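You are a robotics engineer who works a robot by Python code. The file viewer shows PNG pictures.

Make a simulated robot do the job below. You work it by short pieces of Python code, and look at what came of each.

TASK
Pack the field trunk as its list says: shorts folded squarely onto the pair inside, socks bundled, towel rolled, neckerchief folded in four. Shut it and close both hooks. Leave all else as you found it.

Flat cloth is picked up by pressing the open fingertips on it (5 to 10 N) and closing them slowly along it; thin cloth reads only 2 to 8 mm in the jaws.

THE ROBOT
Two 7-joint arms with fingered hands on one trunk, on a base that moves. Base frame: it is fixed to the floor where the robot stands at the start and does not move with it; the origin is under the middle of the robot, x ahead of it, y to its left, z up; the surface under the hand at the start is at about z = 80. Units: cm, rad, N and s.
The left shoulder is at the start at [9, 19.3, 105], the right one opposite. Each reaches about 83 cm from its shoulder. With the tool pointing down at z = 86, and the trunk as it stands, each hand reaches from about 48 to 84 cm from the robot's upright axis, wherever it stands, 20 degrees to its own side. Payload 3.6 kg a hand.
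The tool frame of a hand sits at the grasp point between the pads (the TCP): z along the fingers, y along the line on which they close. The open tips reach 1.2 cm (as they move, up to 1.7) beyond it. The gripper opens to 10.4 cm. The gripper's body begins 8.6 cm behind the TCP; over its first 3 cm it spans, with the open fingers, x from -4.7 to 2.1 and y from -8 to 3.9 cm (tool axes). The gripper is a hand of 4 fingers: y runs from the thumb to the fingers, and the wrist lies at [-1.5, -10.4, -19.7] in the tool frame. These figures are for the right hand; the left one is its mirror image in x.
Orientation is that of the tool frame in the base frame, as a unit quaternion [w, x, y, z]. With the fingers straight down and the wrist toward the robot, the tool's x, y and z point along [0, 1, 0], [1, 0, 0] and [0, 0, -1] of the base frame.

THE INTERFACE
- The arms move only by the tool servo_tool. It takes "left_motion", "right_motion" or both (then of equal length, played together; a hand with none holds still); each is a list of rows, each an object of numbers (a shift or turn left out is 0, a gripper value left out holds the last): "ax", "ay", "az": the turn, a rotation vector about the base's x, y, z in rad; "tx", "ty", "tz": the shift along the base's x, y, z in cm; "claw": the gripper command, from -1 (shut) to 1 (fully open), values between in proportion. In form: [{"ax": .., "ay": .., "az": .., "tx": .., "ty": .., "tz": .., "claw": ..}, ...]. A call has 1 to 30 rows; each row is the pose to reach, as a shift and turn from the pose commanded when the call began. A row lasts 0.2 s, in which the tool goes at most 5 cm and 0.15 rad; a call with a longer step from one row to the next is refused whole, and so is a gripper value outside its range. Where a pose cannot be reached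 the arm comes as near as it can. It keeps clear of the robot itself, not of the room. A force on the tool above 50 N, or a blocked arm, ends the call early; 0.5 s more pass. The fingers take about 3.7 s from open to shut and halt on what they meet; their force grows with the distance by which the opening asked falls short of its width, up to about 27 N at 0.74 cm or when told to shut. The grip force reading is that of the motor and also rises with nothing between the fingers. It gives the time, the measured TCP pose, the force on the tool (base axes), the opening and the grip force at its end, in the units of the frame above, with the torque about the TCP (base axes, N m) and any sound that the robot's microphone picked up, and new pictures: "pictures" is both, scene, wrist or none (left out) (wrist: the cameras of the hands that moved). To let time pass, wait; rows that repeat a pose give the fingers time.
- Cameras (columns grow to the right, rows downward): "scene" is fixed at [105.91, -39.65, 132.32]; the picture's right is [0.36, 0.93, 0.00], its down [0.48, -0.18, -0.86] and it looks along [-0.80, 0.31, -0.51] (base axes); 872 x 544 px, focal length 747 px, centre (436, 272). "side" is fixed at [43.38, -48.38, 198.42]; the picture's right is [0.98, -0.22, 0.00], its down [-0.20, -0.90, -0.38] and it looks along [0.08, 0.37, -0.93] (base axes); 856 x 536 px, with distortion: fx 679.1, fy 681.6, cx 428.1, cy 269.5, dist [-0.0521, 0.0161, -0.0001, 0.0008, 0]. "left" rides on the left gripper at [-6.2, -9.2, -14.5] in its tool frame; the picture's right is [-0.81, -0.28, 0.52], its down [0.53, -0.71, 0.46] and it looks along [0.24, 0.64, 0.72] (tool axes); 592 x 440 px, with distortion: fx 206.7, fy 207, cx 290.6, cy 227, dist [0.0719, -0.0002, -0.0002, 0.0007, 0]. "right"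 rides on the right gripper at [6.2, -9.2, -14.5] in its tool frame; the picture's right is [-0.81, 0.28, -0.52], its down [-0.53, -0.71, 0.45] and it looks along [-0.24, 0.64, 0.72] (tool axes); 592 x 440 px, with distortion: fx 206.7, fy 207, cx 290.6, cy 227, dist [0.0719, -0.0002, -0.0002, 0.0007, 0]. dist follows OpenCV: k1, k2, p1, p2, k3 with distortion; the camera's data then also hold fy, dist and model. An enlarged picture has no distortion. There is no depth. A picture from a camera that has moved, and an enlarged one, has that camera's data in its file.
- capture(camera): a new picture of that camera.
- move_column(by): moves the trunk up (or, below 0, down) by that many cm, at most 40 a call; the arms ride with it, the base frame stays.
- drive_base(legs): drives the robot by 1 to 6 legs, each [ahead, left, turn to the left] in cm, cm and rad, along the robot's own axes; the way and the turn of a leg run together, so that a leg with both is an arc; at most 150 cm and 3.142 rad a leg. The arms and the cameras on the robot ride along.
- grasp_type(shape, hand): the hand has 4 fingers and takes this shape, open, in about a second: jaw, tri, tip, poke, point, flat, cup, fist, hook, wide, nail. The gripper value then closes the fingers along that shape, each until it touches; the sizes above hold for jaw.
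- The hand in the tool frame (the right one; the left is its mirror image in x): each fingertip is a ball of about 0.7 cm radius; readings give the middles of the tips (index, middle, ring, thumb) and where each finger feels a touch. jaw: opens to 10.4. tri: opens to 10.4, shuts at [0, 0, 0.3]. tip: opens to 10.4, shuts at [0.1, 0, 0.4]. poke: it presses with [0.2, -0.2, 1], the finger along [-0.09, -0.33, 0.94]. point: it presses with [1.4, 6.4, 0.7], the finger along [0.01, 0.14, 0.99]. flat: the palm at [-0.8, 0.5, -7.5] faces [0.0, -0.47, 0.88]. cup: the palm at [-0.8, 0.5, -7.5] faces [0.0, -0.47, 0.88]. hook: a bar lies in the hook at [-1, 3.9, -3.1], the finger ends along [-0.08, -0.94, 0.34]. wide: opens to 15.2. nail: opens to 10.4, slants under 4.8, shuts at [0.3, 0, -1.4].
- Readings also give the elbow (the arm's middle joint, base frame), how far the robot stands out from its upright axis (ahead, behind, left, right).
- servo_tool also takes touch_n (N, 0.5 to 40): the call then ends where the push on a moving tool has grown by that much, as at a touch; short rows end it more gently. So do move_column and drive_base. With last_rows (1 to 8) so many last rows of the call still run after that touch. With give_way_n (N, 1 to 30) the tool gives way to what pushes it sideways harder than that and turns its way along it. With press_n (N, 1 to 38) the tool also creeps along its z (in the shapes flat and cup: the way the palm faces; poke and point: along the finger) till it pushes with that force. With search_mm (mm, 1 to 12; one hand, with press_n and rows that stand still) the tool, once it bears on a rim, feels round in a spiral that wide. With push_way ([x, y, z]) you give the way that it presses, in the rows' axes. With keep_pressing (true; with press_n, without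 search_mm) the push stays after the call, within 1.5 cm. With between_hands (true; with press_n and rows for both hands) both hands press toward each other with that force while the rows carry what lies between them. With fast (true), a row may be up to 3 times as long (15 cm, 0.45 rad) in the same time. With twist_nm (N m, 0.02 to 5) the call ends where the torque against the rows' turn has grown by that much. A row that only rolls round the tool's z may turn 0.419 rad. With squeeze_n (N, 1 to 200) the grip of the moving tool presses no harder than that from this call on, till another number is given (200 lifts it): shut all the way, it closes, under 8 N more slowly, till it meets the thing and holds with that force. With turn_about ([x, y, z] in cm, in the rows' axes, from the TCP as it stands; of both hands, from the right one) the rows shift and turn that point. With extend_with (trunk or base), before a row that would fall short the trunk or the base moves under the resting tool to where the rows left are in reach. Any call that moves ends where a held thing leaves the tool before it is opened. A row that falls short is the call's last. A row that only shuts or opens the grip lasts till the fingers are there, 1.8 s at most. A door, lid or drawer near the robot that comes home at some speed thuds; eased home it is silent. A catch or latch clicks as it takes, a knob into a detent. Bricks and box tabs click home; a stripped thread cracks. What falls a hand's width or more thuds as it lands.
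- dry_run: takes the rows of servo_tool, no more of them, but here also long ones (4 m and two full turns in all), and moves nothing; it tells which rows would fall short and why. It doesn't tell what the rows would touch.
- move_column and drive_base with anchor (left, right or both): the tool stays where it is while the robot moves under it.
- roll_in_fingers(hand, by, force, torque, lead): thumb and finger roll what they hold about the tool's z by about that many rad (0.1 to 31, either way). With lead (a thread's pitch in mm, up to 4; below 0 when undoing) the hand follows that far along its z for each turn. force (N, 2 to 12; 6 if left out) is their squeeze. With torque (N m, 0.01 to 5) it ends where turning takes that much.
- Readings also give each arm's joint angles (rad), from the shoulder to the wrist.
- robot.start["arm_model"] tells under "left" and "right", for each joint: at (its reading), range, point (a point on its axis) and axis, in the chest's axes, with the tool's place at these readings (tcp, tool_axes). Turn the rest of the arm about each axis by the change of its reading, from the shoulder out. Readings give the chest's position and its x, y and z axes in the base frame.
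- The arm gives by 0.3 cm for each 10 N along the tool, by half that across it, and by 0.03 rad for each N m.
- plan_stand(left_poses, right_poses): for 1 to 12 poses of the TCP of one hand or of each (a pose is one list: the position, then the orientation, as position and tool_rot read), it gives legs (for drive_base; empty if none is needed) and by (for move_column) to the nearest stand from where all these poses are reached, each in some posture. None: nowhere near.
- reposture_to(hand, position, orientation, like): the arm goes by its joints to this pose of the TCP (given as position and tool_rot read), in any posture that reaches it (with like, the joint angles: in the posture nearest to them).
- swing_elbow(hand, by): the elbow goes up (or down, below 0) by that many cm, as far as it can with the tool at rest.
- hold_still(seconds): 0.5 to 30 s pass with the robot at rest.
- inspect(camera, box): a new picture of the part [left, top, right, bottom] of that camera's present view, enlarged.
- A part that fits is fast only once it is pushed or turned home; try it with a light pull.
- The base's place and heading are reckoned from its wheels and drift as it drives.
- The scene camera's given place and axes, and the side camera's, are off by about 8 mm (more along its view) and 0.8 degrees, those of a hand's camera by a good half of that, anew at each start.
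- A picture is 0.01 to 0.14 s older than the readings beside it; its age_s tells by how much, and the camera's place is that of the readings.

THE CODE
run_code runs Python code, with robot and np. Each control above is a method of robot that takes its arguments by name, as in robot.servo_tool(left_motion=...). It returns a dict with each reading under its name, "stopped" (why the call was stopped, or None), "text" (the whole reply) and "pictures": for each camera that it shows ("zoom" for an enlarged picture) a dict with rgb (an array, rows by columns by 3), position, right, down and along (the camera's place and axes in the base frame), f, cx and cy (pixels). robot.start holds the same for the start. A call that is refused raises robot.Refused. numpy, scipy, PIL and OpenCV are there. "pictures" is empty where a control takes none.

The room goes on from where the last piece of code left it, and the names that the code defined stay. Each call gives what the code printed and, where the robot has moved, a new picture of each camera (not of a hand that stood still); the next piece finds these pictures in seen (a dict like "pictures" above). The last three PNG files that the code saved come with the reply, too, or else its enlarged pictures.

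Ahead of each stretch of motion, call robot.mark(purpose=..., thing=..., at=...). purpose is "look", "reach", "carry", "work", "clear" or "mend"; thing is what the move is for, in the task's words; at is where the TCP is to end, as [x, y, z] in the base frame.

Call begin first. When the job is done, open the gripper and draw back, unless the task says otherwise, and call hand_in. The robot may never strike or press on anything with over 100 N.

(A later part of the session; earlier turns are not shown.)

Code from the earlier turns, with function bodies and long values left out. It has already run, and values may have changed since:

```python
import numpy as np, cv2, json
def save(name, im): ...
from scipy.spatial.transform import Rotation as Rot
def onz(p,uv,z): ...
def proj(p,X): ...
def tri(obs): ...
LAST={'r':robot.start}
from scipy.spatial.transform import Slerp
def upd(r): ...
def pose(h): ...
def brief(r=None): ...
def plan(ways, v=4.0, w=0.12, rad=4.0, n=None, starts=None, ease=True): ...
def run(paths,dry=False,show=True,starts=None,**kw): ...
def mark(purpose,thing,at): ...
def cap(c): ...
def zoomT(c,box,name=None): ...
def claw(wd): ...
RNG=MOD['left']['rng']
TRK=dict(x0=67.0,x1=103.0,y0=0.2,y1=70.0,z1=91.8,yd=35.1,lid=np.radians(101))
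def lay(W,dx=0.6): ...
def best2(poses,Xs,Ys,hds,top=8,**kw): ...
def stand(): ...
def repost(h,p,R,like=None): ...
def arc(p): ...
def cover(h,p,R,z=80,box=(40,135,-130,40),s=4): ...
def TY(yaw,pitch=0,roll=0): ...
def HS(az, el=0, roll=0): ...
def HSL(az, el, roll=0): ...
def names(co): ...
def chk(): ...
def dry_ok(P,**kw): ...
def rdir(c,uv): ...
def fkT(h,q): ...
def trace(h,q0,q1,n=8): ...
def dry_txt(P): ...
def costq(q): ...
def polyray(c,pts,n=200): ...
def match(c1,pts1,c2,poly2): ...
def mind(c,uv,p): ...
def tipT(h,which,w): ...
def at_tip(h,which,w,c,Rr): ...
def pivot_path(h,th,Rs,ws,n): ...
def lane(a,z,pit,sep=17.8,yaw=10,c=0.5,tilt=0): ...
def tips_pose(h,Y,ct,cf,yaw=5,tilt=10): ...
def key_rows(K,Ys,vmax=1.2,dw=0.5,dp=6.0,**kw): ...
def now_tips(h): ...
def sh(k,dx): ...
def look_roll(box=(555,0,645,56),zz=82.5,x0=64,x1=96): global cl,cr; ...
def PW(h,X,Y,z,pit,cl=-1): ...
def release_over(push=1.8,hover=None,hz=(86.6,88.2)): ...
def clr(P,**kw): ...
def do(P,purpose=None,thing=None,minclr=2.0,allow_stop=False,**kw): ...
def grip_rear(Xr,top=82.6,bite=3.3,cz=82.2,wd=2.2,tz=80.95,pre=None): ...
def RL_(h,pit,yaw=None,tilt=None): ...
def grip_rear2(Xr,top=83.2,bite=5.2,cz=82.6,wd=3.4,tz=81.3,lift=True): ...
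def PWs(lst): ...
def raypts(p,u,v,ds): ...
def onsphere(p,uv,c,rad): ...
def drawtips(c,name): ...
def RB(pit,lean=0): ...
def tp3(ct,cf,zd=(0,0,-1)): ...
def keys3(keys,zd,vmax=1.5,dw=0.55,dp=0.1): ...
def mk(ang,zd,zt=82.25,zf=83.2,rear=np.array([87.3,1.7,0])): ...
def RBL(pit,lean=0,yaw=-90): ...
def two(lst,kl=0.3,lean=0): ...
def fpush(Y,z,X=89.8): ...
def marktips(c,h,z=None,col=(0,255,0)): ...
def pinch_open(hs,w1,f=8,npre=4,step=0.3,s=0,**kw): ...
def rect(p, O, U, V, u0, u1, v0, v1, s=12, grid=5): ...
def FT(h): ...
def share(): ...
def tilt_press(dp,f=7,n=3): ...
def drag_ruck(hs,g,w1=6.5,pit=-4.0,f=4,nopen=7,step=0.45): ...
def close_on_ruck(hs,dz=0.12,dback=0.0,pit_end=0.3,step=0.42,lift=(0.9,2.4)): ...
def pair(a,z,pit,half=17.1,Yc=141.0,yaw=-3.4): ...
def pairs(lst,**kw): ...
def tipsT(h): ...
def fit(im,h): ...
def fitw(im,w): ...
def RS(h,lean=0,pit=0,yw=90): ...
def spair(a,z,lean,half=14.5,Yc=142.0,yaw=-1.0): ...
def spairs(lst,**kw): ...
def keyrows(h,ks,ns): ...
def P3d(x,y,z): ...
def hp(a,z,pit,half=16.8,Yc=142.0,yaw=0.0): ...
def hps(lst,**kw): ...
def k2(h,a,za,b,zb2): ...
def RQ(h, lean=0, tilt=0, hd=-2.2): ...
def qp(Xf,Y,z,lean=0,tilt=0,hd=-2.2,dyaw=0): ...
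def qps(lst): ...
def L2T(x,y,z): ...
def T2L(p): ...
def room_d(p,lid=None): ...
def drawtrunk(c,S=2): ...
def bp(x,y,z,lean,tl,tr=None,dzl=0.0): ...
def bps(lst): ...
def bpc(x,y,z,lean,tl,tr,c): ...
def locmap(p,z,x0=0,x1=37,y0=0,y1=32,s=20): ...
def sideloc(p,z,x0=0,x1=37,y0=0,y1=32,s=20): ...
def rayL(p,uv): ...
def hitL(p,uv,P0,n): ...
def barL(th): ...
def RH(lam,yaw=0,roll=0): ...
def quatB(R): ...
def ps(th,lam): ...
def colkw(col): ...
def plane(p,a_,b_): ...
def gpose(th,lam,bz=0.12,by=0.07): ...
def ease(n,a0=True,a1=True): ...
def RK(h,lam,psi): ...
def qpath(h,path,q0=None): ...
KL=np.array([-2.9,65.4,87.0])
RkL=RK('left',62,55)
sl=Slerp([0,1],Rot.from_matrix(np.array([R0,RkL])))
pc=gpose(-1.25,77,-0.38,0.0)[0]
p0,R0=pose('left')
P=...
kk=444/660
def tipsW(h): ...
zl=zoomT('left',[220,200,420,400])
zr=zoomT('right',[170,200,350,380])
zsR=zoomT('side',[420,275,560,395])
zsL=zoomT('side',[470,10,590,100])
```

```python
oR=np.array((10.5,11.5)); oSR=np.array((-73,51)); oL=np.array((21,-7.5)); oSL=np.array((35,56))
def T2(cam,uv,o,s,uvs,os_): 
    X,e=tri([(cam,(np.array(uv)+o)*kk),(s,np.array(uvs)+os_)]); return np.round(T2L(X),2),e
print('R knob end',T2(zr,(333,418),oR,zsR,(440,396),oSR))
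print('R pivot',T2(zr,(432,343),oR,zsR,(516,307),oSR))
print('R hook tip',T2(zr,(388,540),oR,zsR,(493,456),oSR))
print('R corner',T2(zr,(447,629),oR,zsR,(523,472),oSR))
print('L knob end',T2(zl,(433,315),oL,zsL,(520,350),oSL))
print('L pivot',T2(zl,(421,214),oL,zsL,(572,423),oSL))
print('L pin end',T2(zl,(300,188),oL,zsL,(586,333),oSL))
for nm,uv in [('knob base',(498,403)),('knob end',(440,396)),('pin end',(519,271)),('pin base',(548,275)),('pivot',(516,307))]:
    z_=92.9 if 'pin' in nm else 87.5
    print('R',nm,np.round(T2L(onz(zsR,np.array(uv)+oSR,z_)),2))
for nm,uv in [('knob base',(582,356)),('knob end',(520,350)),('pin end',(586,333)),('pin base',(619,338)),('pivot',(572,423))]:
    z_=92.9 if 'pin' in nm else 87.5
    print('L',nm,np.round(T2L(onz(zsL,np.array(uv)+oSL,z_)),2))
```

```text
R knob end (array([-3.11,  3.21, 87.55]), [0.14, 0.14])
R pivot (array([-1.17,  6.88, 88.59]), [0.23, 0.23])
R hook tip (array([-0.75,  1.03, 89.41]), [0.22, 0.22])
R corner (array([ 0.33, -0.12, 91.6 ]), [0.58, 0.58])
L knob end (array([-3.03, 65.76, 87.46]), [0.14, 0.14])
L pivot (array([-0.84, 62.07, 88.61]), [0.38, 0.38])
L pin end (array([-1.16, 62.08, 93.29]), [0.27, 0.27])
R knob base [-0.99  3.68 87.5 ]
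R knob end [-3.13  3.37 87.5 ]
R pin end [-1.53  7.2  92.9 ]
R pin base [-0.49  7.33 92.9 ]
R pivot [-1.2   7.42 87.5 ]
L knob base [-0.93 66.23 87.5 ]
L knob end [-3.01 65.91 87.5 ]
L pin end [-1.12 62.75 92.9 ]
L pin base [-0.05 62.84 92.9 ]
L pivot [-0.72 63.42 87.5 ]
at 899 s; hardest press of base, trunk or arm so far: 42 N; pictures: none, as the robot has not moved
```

```python
mark('reach','right hook',L2T(-2.7,3.25,87.7))
try:
    rr=upd(robot.grasp_type(shape='tip',hand='both'))
except robot.Refused as e:
    print('refused',e)
    rr=upd(robot.grasp_type(shape='tip',hand='right')); rr=upd(robot.grasp_type(shape='tip',hand='left'))
brief(rr); print(rr['right_fingertips'],rr['left_fingertips'])
zsR=zoomT('side',[420,275,560,395]); save('v2.png',zsR['rgb'])
r6=cap('right'); l6=cap('left'); save('v1.png',np.hstack([r6['rgb'],l6['rgb']]))
```

```text
refused no such shape or hand
L T [59.13 63.74 90.76] y [ 0.22 -0.83  0.51] z [ 0.88 -0.05 -0.47] F [-0.09 -0.04 -0.2 ] w 9.7 ff 0.0 q [ 0.98  1.43 -1.69  1.71 -2.   -0.89  2.34]
R T [56.08  4.36 95.38] y [0.07 1.   0.  ] z [ 0.64 -0.04 -0.77] F [ 1.38 -1.35 -0.1 ] w 9.29 ff 0.1 q [ 0.44  1.33 -0.48  2.1   1.53 -0.52 -1.39]
t 900.9 base T [14.37 31.27] hd -3.6 chest [ 16.37  31.12 126.62] bow 18.1 col [-48.4, 5.2]
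   > hardest press of base, trunk or arm so far: 42 N
   > stops so far: 1
[[0.01, 5.86, 0.22], [-0.84, -0.42, -4.71], [-2.54, -0.64, -5.47], [0.06, -5.93, 0.21]] [[0.02, 5.75, 0.25], [0.87, -0.45, -4.31], [2.5, -0.7, -5.16], [-0.01, -5.96, 0.21]]
at 903 s; hardest press of base, trunk or arm so far: 42 N; pictures: scene, right, left, side, v2.png, v1.png
```

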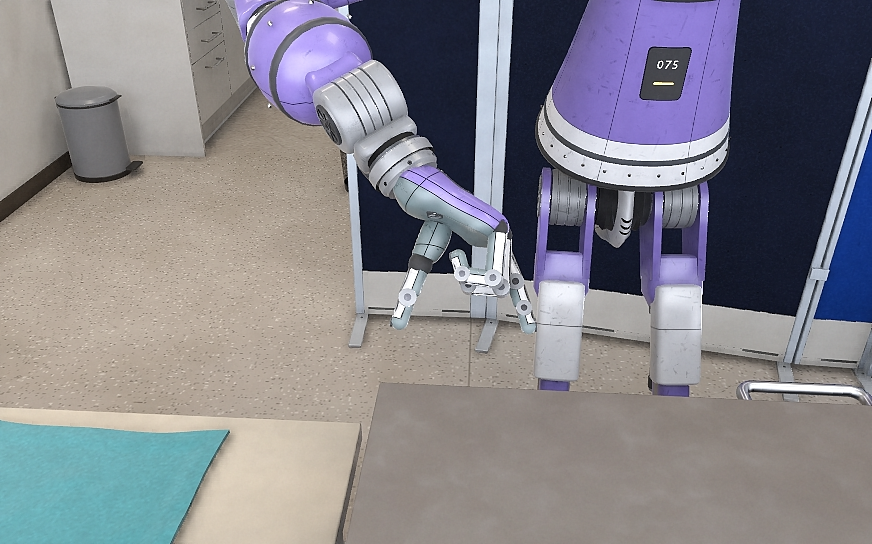

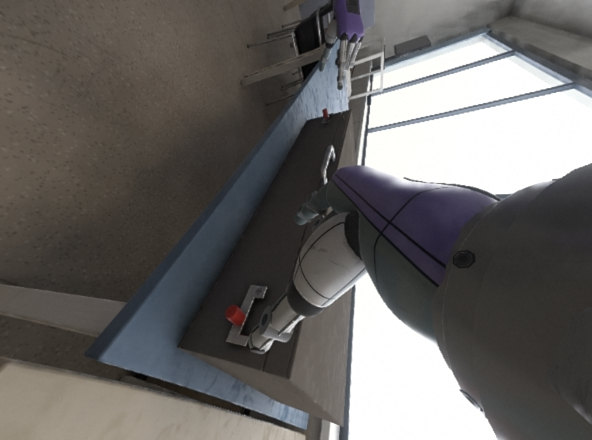

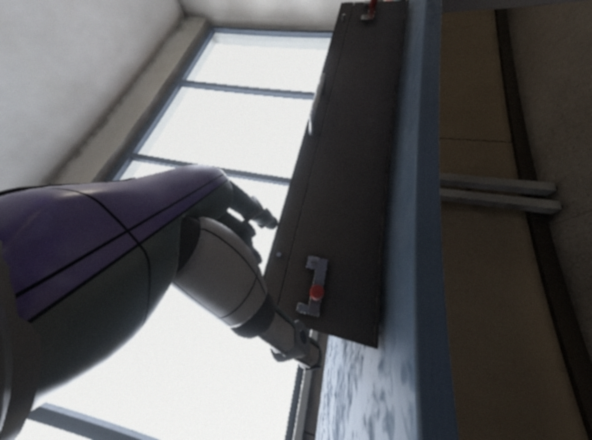

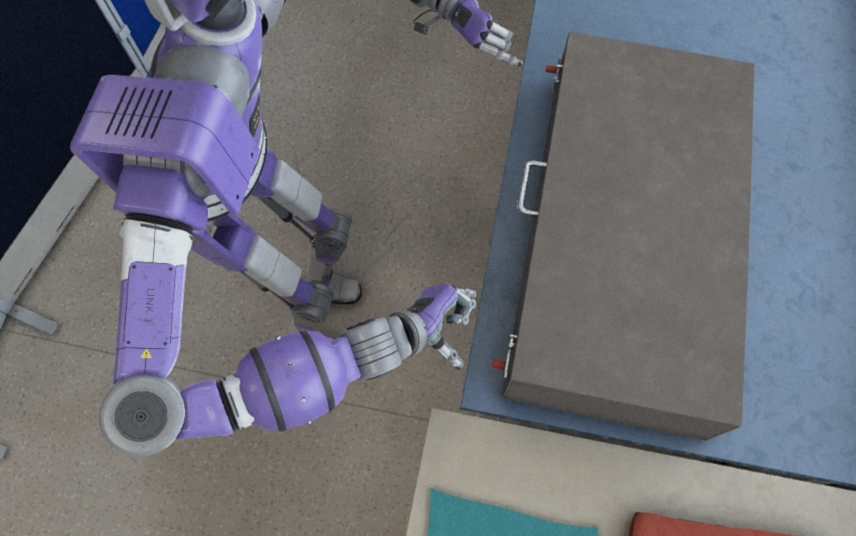

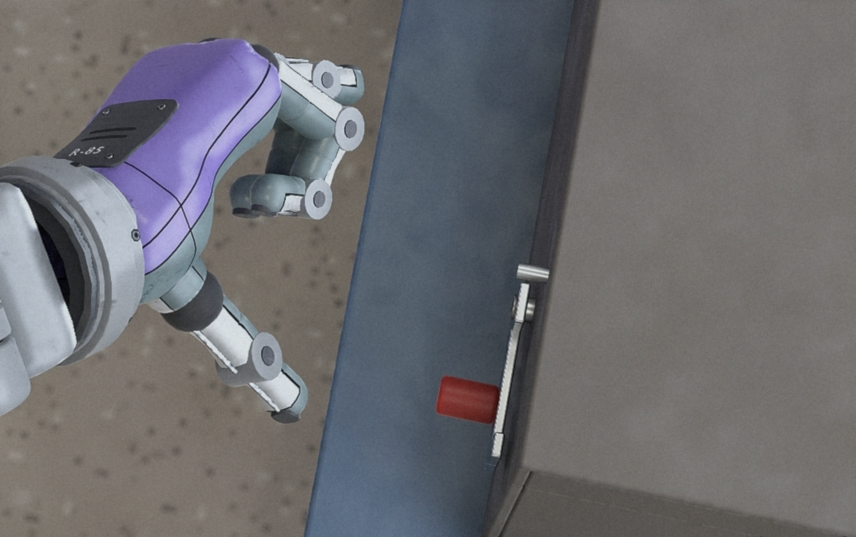

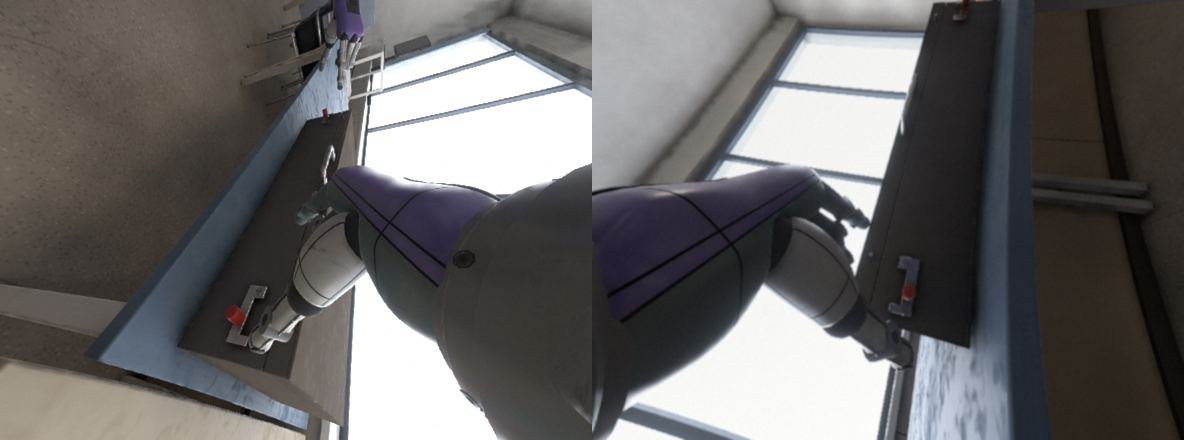

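```python
HK={'right':dict(pv=np.array([6.95,88.6]),kn=np.array([3.25,87.55]),x=-2.4,R=RK('right',49,90),sg=-1),
    'left':dict(pv=np.array([62.07,88.6]),kn=np.array([65.76,87.48]),x=-2.3,R=RK('left',63,70),sg=1)}
def kpose(h,ang):
    H=HK[h]; d=H['kn']-H['pv']; a=np.radians(ang)*H['sg']; c_,s_=np.cos(a),np.sin(a)
    q=H['pv']+np.array([c_*d[0]-s_*d[1],s_*d[0]+c_*d[1]])
    return L2T(H['x'],q[0],q[1])-H['R']@np.array([0,0,0.25]),H['R']
for h in HK: print(h,[np.round(T2L(kpose(h,a_)[0]),1) for a_ in (0,45,90)])
W={h:[(kpose(h,0)[0]-HK[h]['R'][:,2]*4,HK[h]['R'],claw(3.4)),(kpose(h,0)[0],HK[h]['R'],claw(3.4))] for h in HK}
P=plan(W,n=15,rad=2)
print(clr(P)); print(dry_txt(P))
for h in HK:
    Q=qpath(h,P[h]+[kpose(h,a_) for a_ in range(0,95,10)]); print(h,np.round(Q[14],2),np.round(Q[-1],2))
```

```text
right [array([-2.6,  3.2, 87.7]), array([-2.6,  3.6, 90.6]), array([-2.6,  5.9, 92.5])]
left [array([-2.5, 65.8, 87.6]), array([-2.5, 65.5, 90.5]), array([-2.5, 63.2, 92.4])]
(3.9, "right least clearance (np.float64(3.9), 'knuck', 'lid', 14) joint margin 0.42 end q [ 0.47  1.02 -0.5   1.7   1.74 -0.52 -2.  ]\nleft least clearance (np.float64(5.0), 'knuck', 'lid', 14) joint margin 0.53 end q [ 1.12  1.24 -1.68  1.4  -2.27 -0.74  2.47]\n")
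dry: every row is in reach
right [ 0.47  1.02 -0.5   1.7   1.74 -0.52 -2.    0.01] [ 0.55  1.1  -0.55  1.86  1.55 -0.5  -1.68  0.05]
left [ 1.12  1.24 -1.68  1.4  -2.27 -0.74  2.47  0.01] [ 1.17  1.34 -1.63  1.63 -2.22 -0.59  2.41  0.03]
at 905 s; hardest press of base, trunk or arm so far: 42 N; pictures: scene, side
```

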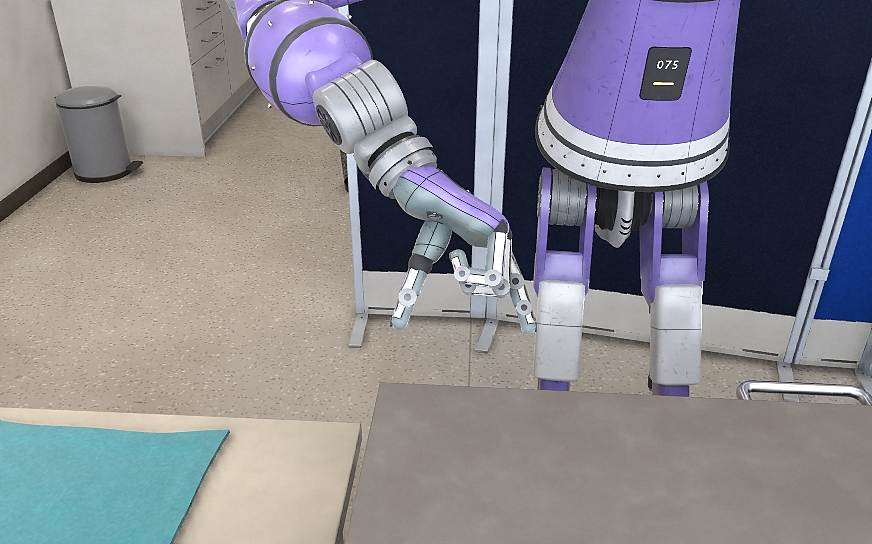

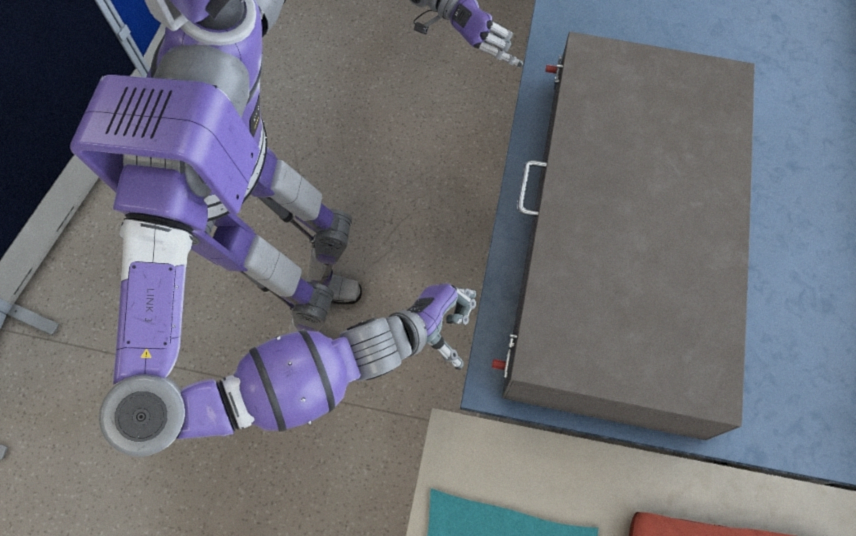

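```python
do(P,'reach','both hooks',touch_n=5)
def hookviews():
    global zsR,zsL,zr,zl
    zsR=zoomT('side',[450,315,550,395]); zsL=zoomT('side',[505,30,605,110])
    zr=zoomT('right',[200,200,380,335]); zl=zoomT('left',[205,200,385,335])
    save('v1.png',np.hstack([zsR['rgb'][:,100:700],zsL['rgb'][:,100:700]])[:536]); save('v2.png',np.hstack([zr['rgb'],zl['rgb']]))
hookviews()
print(LAST['r']['right_fingertips'],LAST['r']['left_fingertips'])
```

```text
L T [66.52 63.71 87.57] y [ 0.1  -0.95  0.31] z [ 0.89 -0.06 -0.45] F [ 0.23  0.21 -0.2 ] w 3.24 ff 0.1 q [ 1.15  1.23 -1.73  1.4  -2.24 -0.76  2.45]
R T [62.55  1.4  87.58] y [ 0.06  1.   -0.  ] z [ 0.75 -0.05 -0.66] F [-0.9  -0.19  0.1 ] w 3.41 ff 0.1 q [ 0.47  1.01 -0.49  1.69  1.73 -0.53 -2.  ]
t 913.2 base T [14.37 31.27] hd -3.6 chest [ 16.33  31.13 126.69] bow 18.0 col [-48.4, 5.2]
   > right_touch: [[-0.6, 2.59, 1.1], -, -, -]
   > left joints allow a turn about the tool's z of: [1.047, -5.934]
   > right joints allow a turn about the tool's z of: [2.094, -3.84]
   > hardest press of base, trunk or arm so far: 42 N
   > stops so far: 1
[[-0.01, 2.47, 0.41], [-0.85, -0.34, -4.77], [-2.47, -0.66, -5.65], [-0.03, -2.53, 0.31]] [[0.03, 2.35, 0.35], [0.98, -0.45, -4.66], [2.45, -0.69, -5.48], [0.01, -2.51, 0.31]]
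at 913 s; hardest press of base, trunk or arm so far: 42 N; pictures: scene, right, left, side, v1.png, v2.png
```

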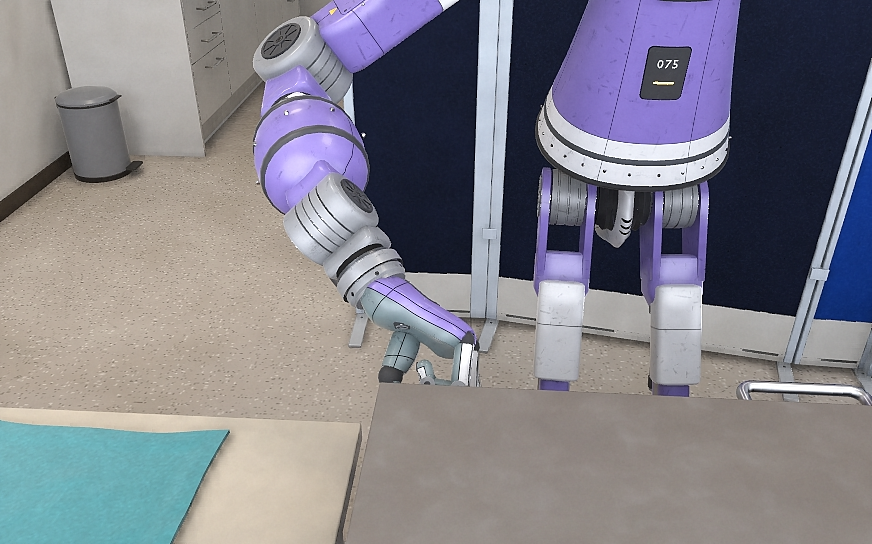

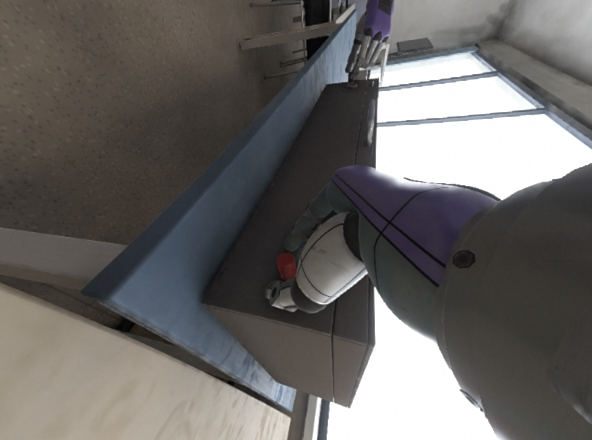

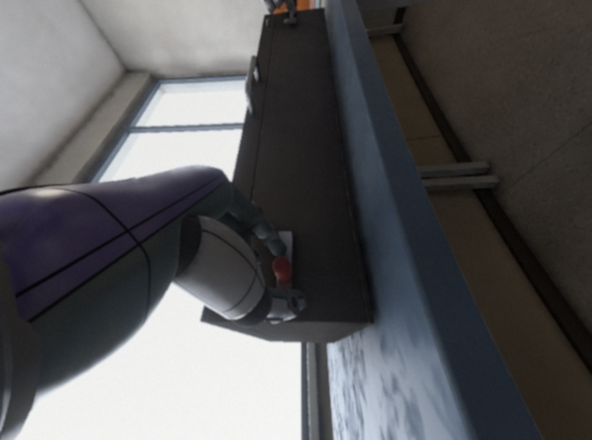

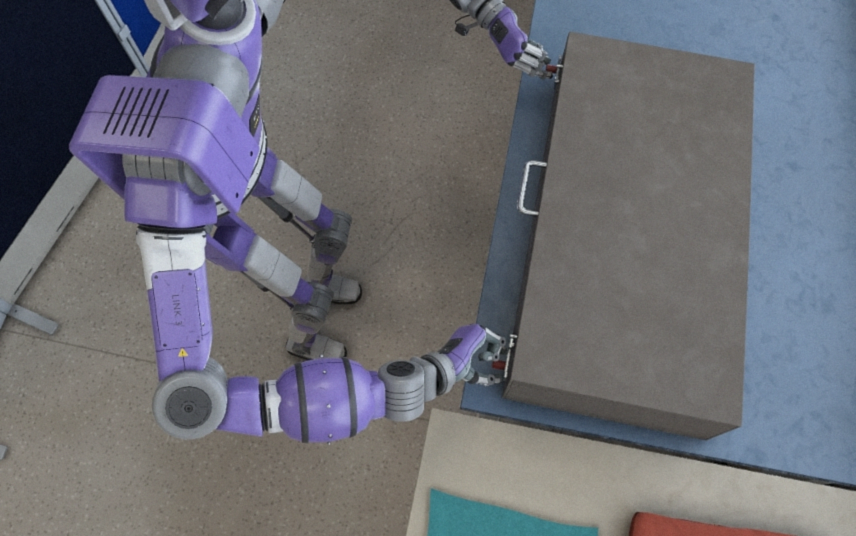

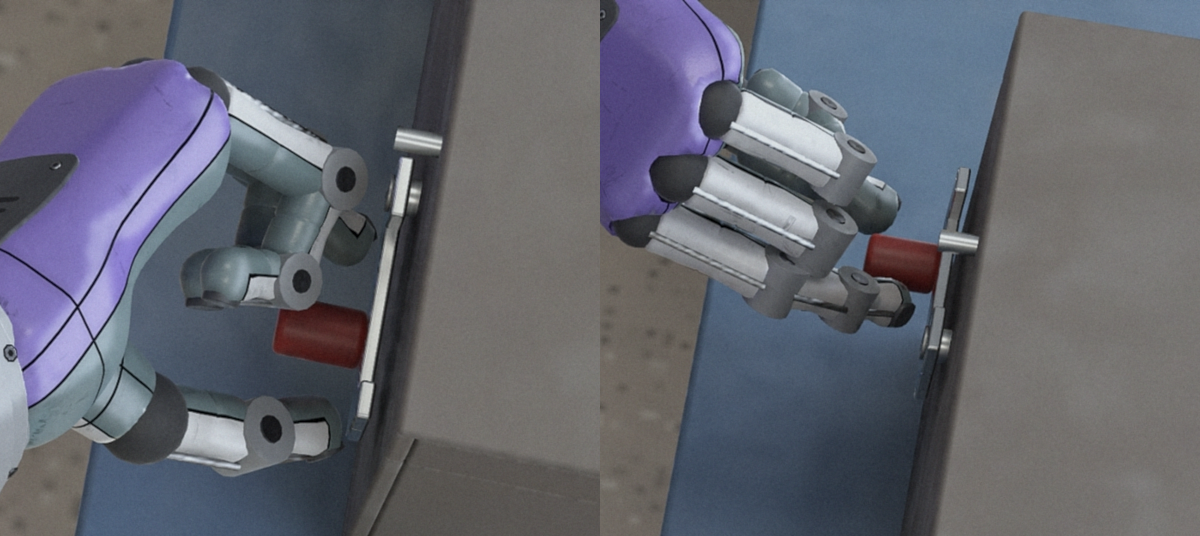

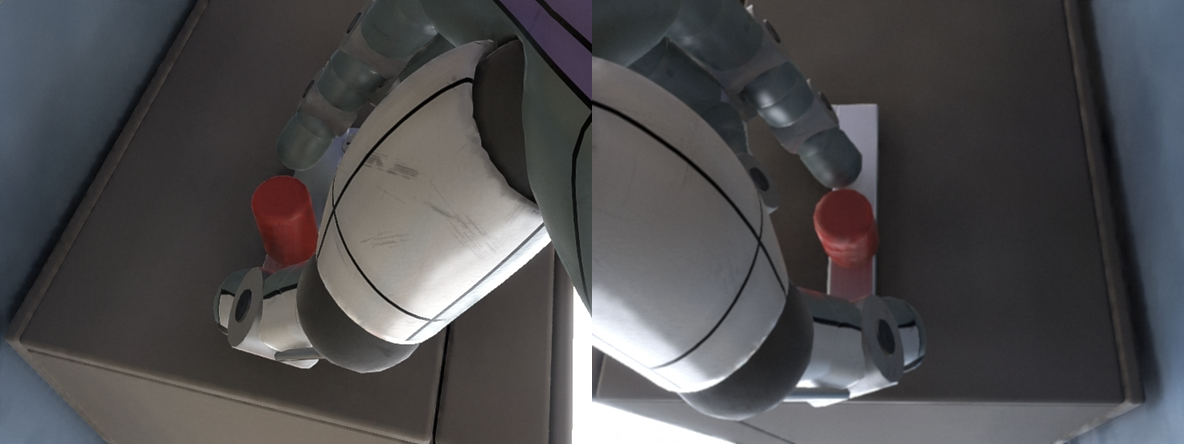

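```python
for h,cam,s_,idx,ke,sidx,sth,ske in (('right',zr,zsR,(302,148),(280,200),(450,240),(415,425),(378,330)),('left',zl,zsL,(239,161),(251,214),(392,303),(378,205),(367,256))):
    tw=tipsW(h); o1=proj(cam,tw[0])[0]-np.array(idx); oa_=proj(s_,tw[0])[0]-np.array(sidx); ob_=proj(s_,tw[3])[0]-np.array(sth)
    X,e=tri([(cam,np.array(ke)+o1),(s_,np.array(ske)+(oa_+ob_)/2)])
    print(h,o1,oa_,ob_,'knob end',np.round(T2L(X),2),e,'tips',np.round(T2L(tw[0]),2),np.round(T2L(tw[3]),2),'tcp',np.round(T2L(pose(h)[0]),2))
```

```text
right [13.61  6.25] [-121.94   81.39] [-136.66   86.77] knob end [-3.6   2.99 87.67] [0.08, 0.08] tips [-2.22  5.82 87.32] [-2.27  0.82 87.4 ] tcp [-2.52  3.35 87.58]
left [23.11 -7.97] [38.92 76.62] [47.88 81.22] knob end [-2.78 65.5  87.65] [0.06, 0.06] tips [-1.88 63.59 88.16] [-2.69 68.14 86.67] tcp [-2.58 65.78 87.57]
at 913 s; hardest press of base, trunk or arm so far: 42 N; pictures: none, as the robot has not moved
```

```python
HK['right'].update(kn=np.array([3.14,87.62]),pv=np.array([6.84,88.68]),x=-2.72)
HK['left'].update(kn=np.array([65.62,87.58]),pv=np.array([61.92,88.68]),x=-2.2)
P={h:[kpose(h,0)+(-1,)]*8 for h in HK}
do(P,'reach','both hooks',minclr=None,allow_stop=True,squeeze_n=9)
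print(LAST['r']['right_fingertips'],LAST['r']['left_fingertips'])
hookviews()
```

```text
L T [66.76 63.45 87.66] y [ 0.09 -0.95  0.31] z [ 0.89 -0.06 -0.45] F [ 0.73 -2.09 -0.2 ] w 1.08 ff 9.3 q [ 1.16  1.23 -1.74  1.4  -2.25 -0.76  2.47]
R T [62.25  1.21 87.88] y [0.07 1.   0.  ] z [ 0.76 -0.05 -0.65] F [0.35 2.13 0.4 ] w 0.91 ff 8.8 q [ 0.44  1.02 -0.48  1.71  1.74 -0.51 -2.  ]
t 915.2 base T [14.38 31.27] hd -3.6 chest [ 16.36  31.13 126.69] bow 18.0 col [-48.4, 5.2]
   > left_touch: [[0.11, 0.98, 0.43], -, -, [-0.04, -0.56, 0.13]]
   > right_touch: [[0.12, 0.71, 0.41], -, -, [-0.01, -0.78, 0.19]]
   > left joints allow a turn about the tool's z of: [1.047, -5.934]
   > right joints allow a turn about the tool's z of: [2.094, -3.84]
   > hardest press of base, trunk or arm so far: 42 N
   > stops so far: 1
[[0.07, 1.09, 0.41], [-0.87, -0.3, -5.32], [-2.44, -0.62, -6.03], [0.09, -1.3, 0.28]] [[-0.01, 1.46, 0.5], [0.78, -0.35, -5.26], [2.56, -0.75, -6.27], [-0.01, -0.97, 0.27]]
at 915 s; hardest press of base, trunk or arm so far: 42 N; pictures: scene, right, left, side, v1.png, v2.png
```

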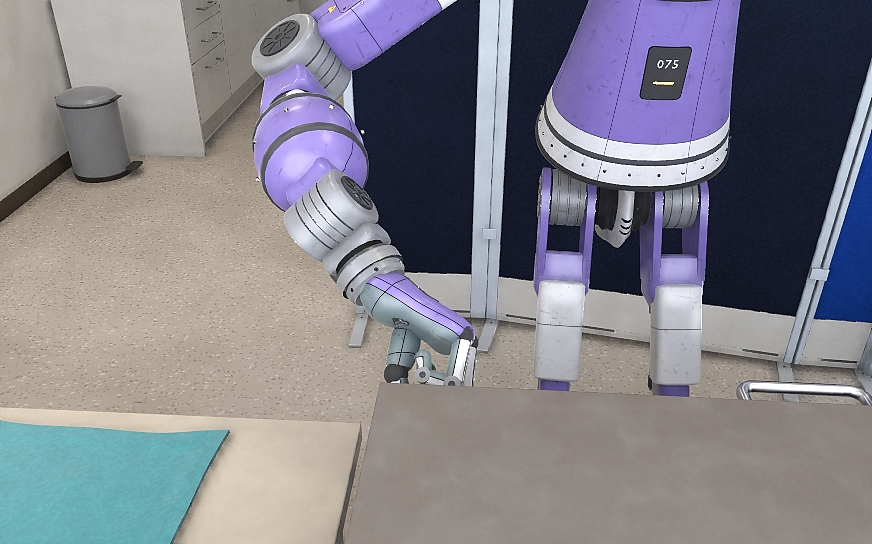

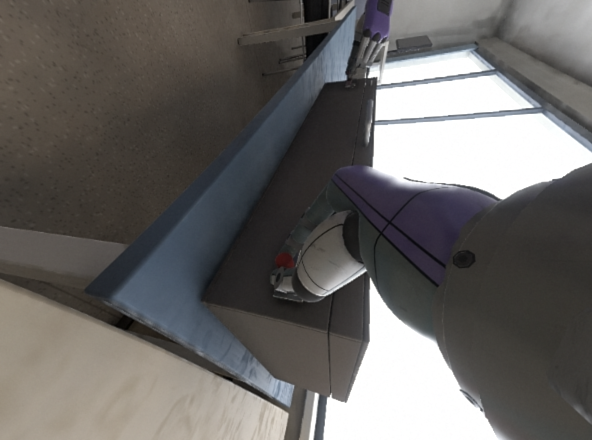

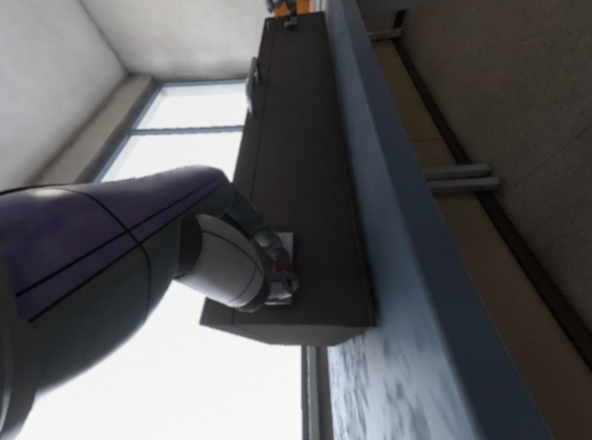

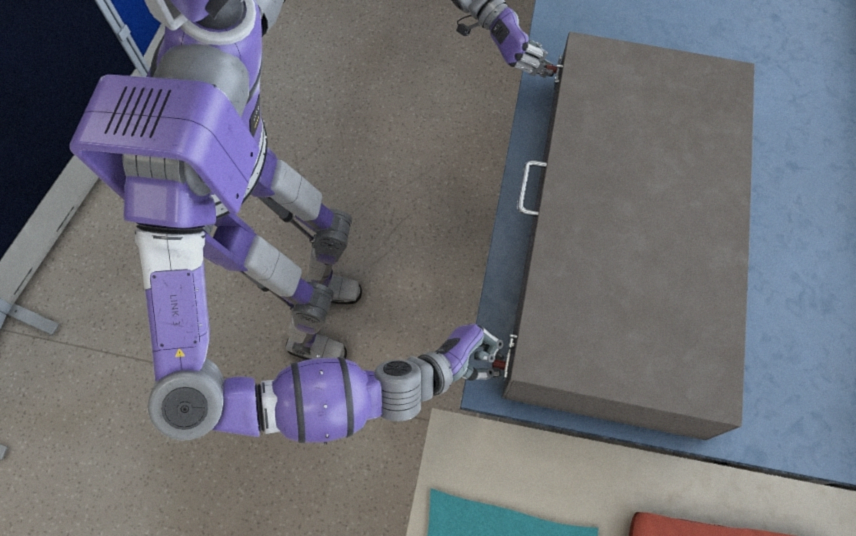

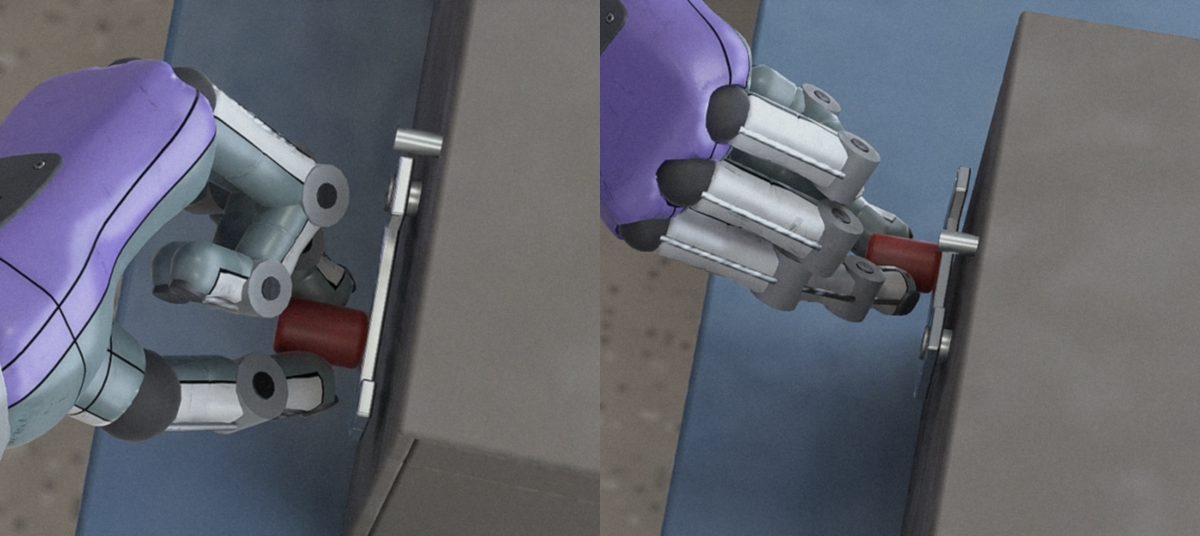

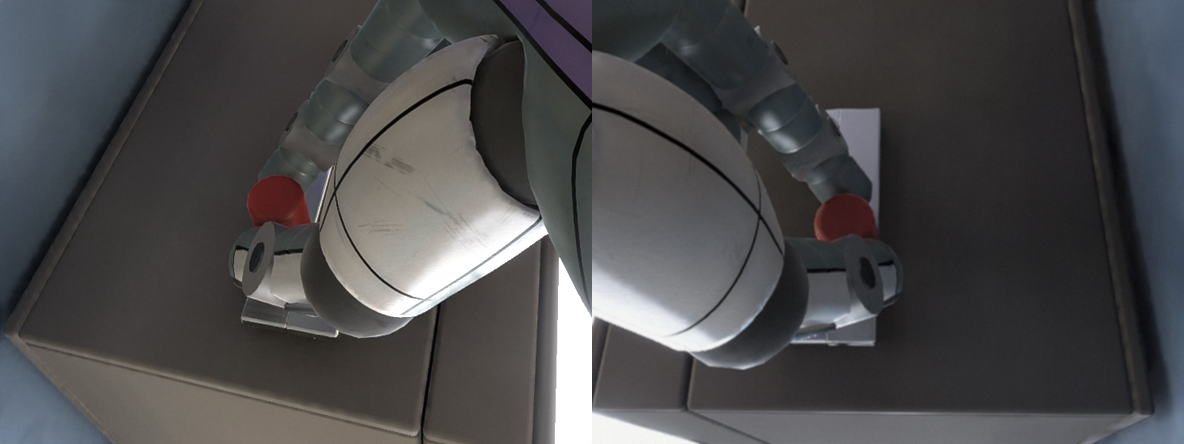

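```python
def knobL(h):
    t=LAST['r'].get(h+'_touch'); p,R=pose(h)
    try:
        m=(np.array(t[0],float)+np.array(t[3],float))/2; return np.round(T2L(p+R@m),2),np.round(m,2)
    except Exception as e: return None,t
for h in HK: print(h,knobL(h))
ST={h:kpose(h,0) for h in HK}
P={h:[kpose(h,a_)+(None,) for a_ in 45*ease(8,True,False)] for h in HK}
mark('work','both hooks',kpose('right',90)[0])
run(P,starts=ST)
for h in HK: print(h,knobL(h),LAST['r'][h+'_fingertips'])
hookviews()
```

```text
right (array([-2.62,  3.1 , 87.64]), array([ 0.06, -0.04,  0.3 ]))
left (array([-2.03, 65.35, 87.63]), array([0.04, 0.21, 0.28]))
L T [66.76 62.91 90.32] y [ 0.09 -0.95  0.3 ] z [ 0.89 -0.07 -0.46] F [ 0.41 -6.95 -6.9 ] w 1.01 ff 9.3 q [ 1.21  1.29 -1.72  1.51 -2.27 -0.68  2.48]
R T [62.3   1.64 90.67] y [0.07 1.   0.  ] z [ 0.76 -0.05 -0.65] F [ 0.87  4.13 -4.1 ] w 0.91 ff 8.7 q [ 0.47  1.08 -0.48  1.79  1.68 -0.5  -1.87]
t 917.3 base T [14.38 31.26] hd -3.6 chest [ 16.45  31.11 126.68] bow 18.1 col [-48.4, 5.2]
   > left_touch: [[0.17, 1.2, 0.29], -, -, [0.13, -0.09, -0.21]]
   > right_touch: [[-0.01, 0.76, 0.21], -, -, [-0.05, -0.47, -0.05]]
   > left joints allow a turn about the tool's z of: [0.524, -5.411]
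   > right joints allow a turn about the tool's z of: [2.793, -3.665]
   > hardest press of base, trunk or arm so far: 42 N
   > stops so far: 1
right (array([-2.71,  3.71, 90.64]), array([-0.03,  0.15,  0.08])) [[0.25, 1.08, 0.43], [-0.92, -0.29, -5.89], [-2.51, -0.29, -6.59], [0.21, -1.02, 0.18]]
left (array([-2.11, 64.52, 90.59]), array([0.15, 0.55, 0.04])) [[-0.03, 1.34, 0.43], [0.77, -0.23, -5.96], [2.47, -0.49, -6.55], [-0.23, -0.47, 0.09]]
at 917 s; hardest press of base, trunk or arm so far: 42 N; pictures: scene, right, left, side, v1.png, v2.png
```

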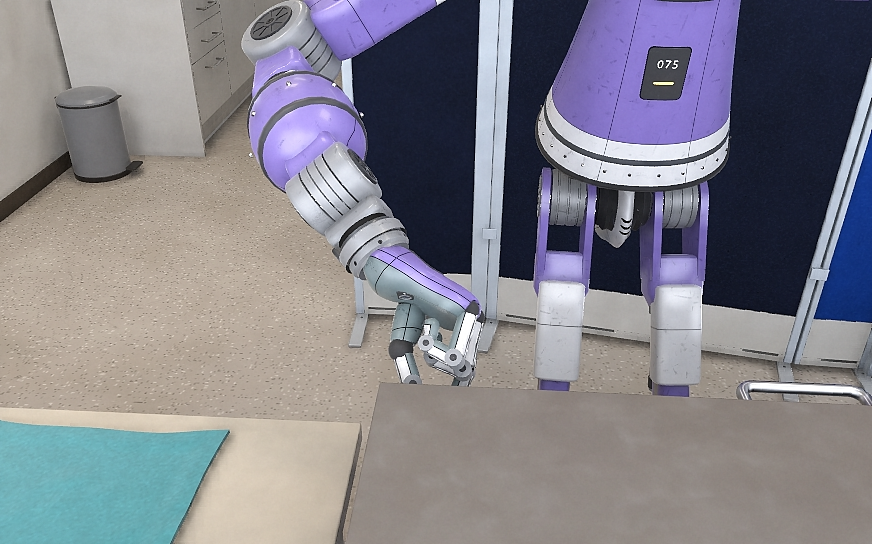

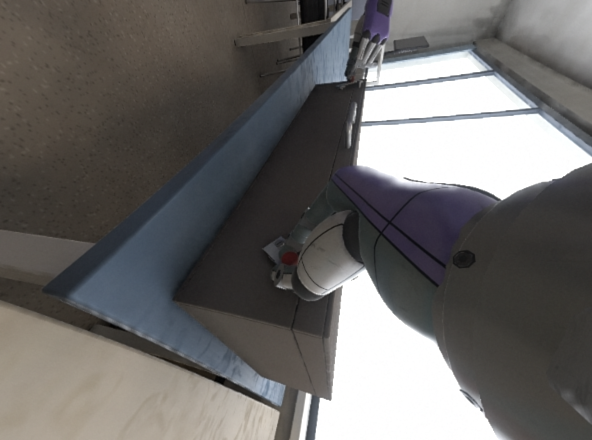

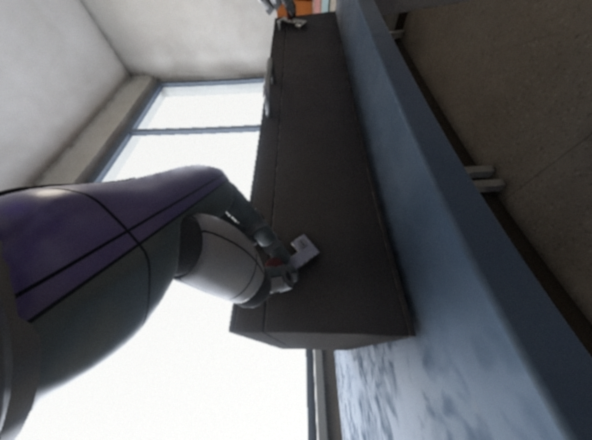

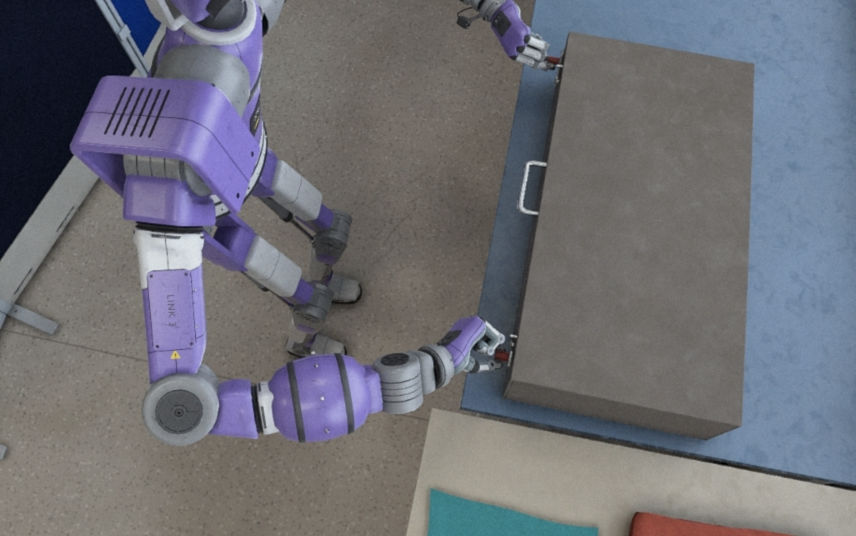

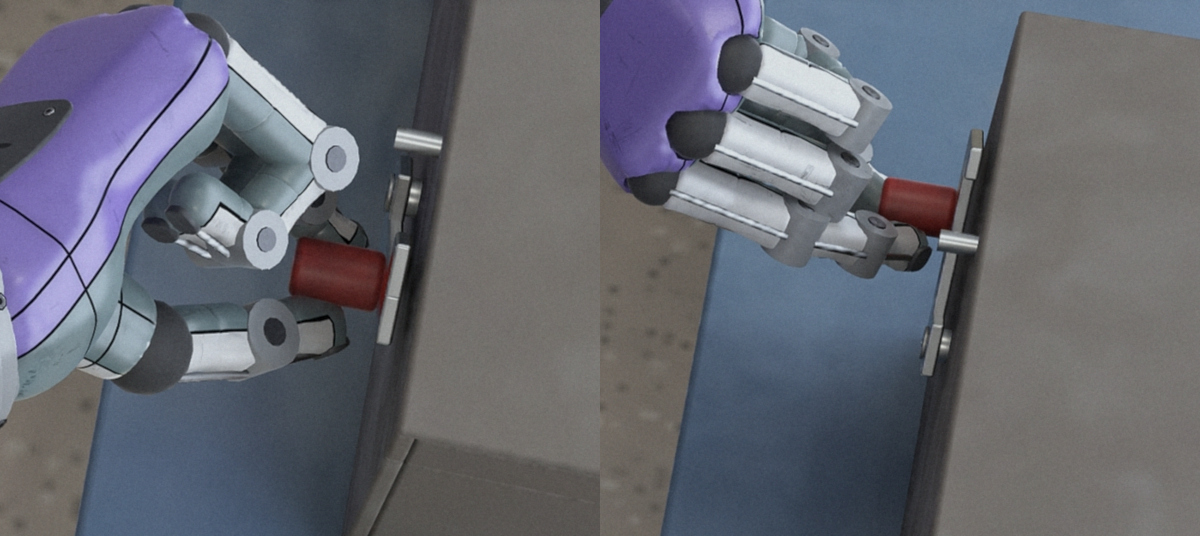

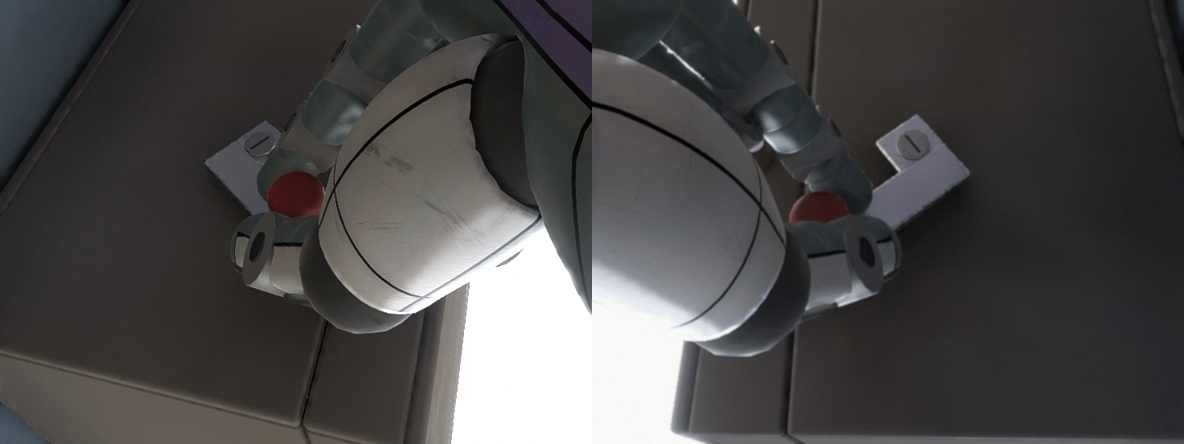

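```python
ST={h:kpose(h,45) for h in HK}
P={h:[kpose(h,a_)+(None,) for a_ in (52,60,68,75,81,85,88,90)] for h in HK}
run(P,starts=ST)
print([l_ for l_ in LAST['r']['text'].split('\n') if 'sound' in l_ or 'hear' in l_ or 'click' in l_])
for h in HK: print(h,knobL(h),LAST['r'][h+'_fingertips'])
hookviews()
```

```text
L T [66.72 60.91 91.94] y [ 0.09 -0.95  0.3 ] z [ 0.88 -0.06 -0.46] F [  3.78  -1.8  -10.2 ] w 0.96 ff 8.5 q [ 1.22  1.33 -1.69  1.63 -2.21 -0.59  2.41]
R T [62.62  3.72 92.2 ] y [ 0.07  1.   -0.  ] z [ 0.75 -0.06 -0.66] F [  1.31  -0.94 -11.3 ] w 0.84 ff 9.6 q [ 0.54  1.11 -0.55  1.87  1.53 -0.48 -1.67]
t 919.3 base T [14.37 31.26] hd -3.7 chest [ 16.61  31.08 126.56] bow 18.3 col [-48.4, 5.2]
   > left_touch: [[0.21, 0.67, 0.03], -, -, [0.11, -0.05, -0.26]]
   > right_touch: [[-0.02, 0.5, 0.02], -, -, [-0.03, -0.53, -0.15]]
   > left joints allow a turn about the tool's z of: [0.524, -5.236]
   > right joints allow a turn about the tool's z of: [1.571, -3.665]
   > hardest press of base, trunk or arm so far: 42 N
   > stops so far: 1
[]
right (array([-2.64,  5.65, 92.26]), array([-0.02, -0.02, -0.06])) [[0.22, 0.64, 0.31], [-0.92, -0.29, -5.89], [-2.51, -0.29, -6.59], [0.33, -0.99, 0.16]]
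left (array([-2.19, 62.76, 92.22]), array([ 0.16,  0.31, -0.12])) [[-0.18, 0.97, 0.3], [0.77, -0.23, -5.96], [2.47, -0.49, -6.55], [-0.23, -0.47, 0.09]]
at 919 s; hardest press of base, trunk or arm so far: 42 N; pictures: scene, right, left, side, v1.png, v2.png
```

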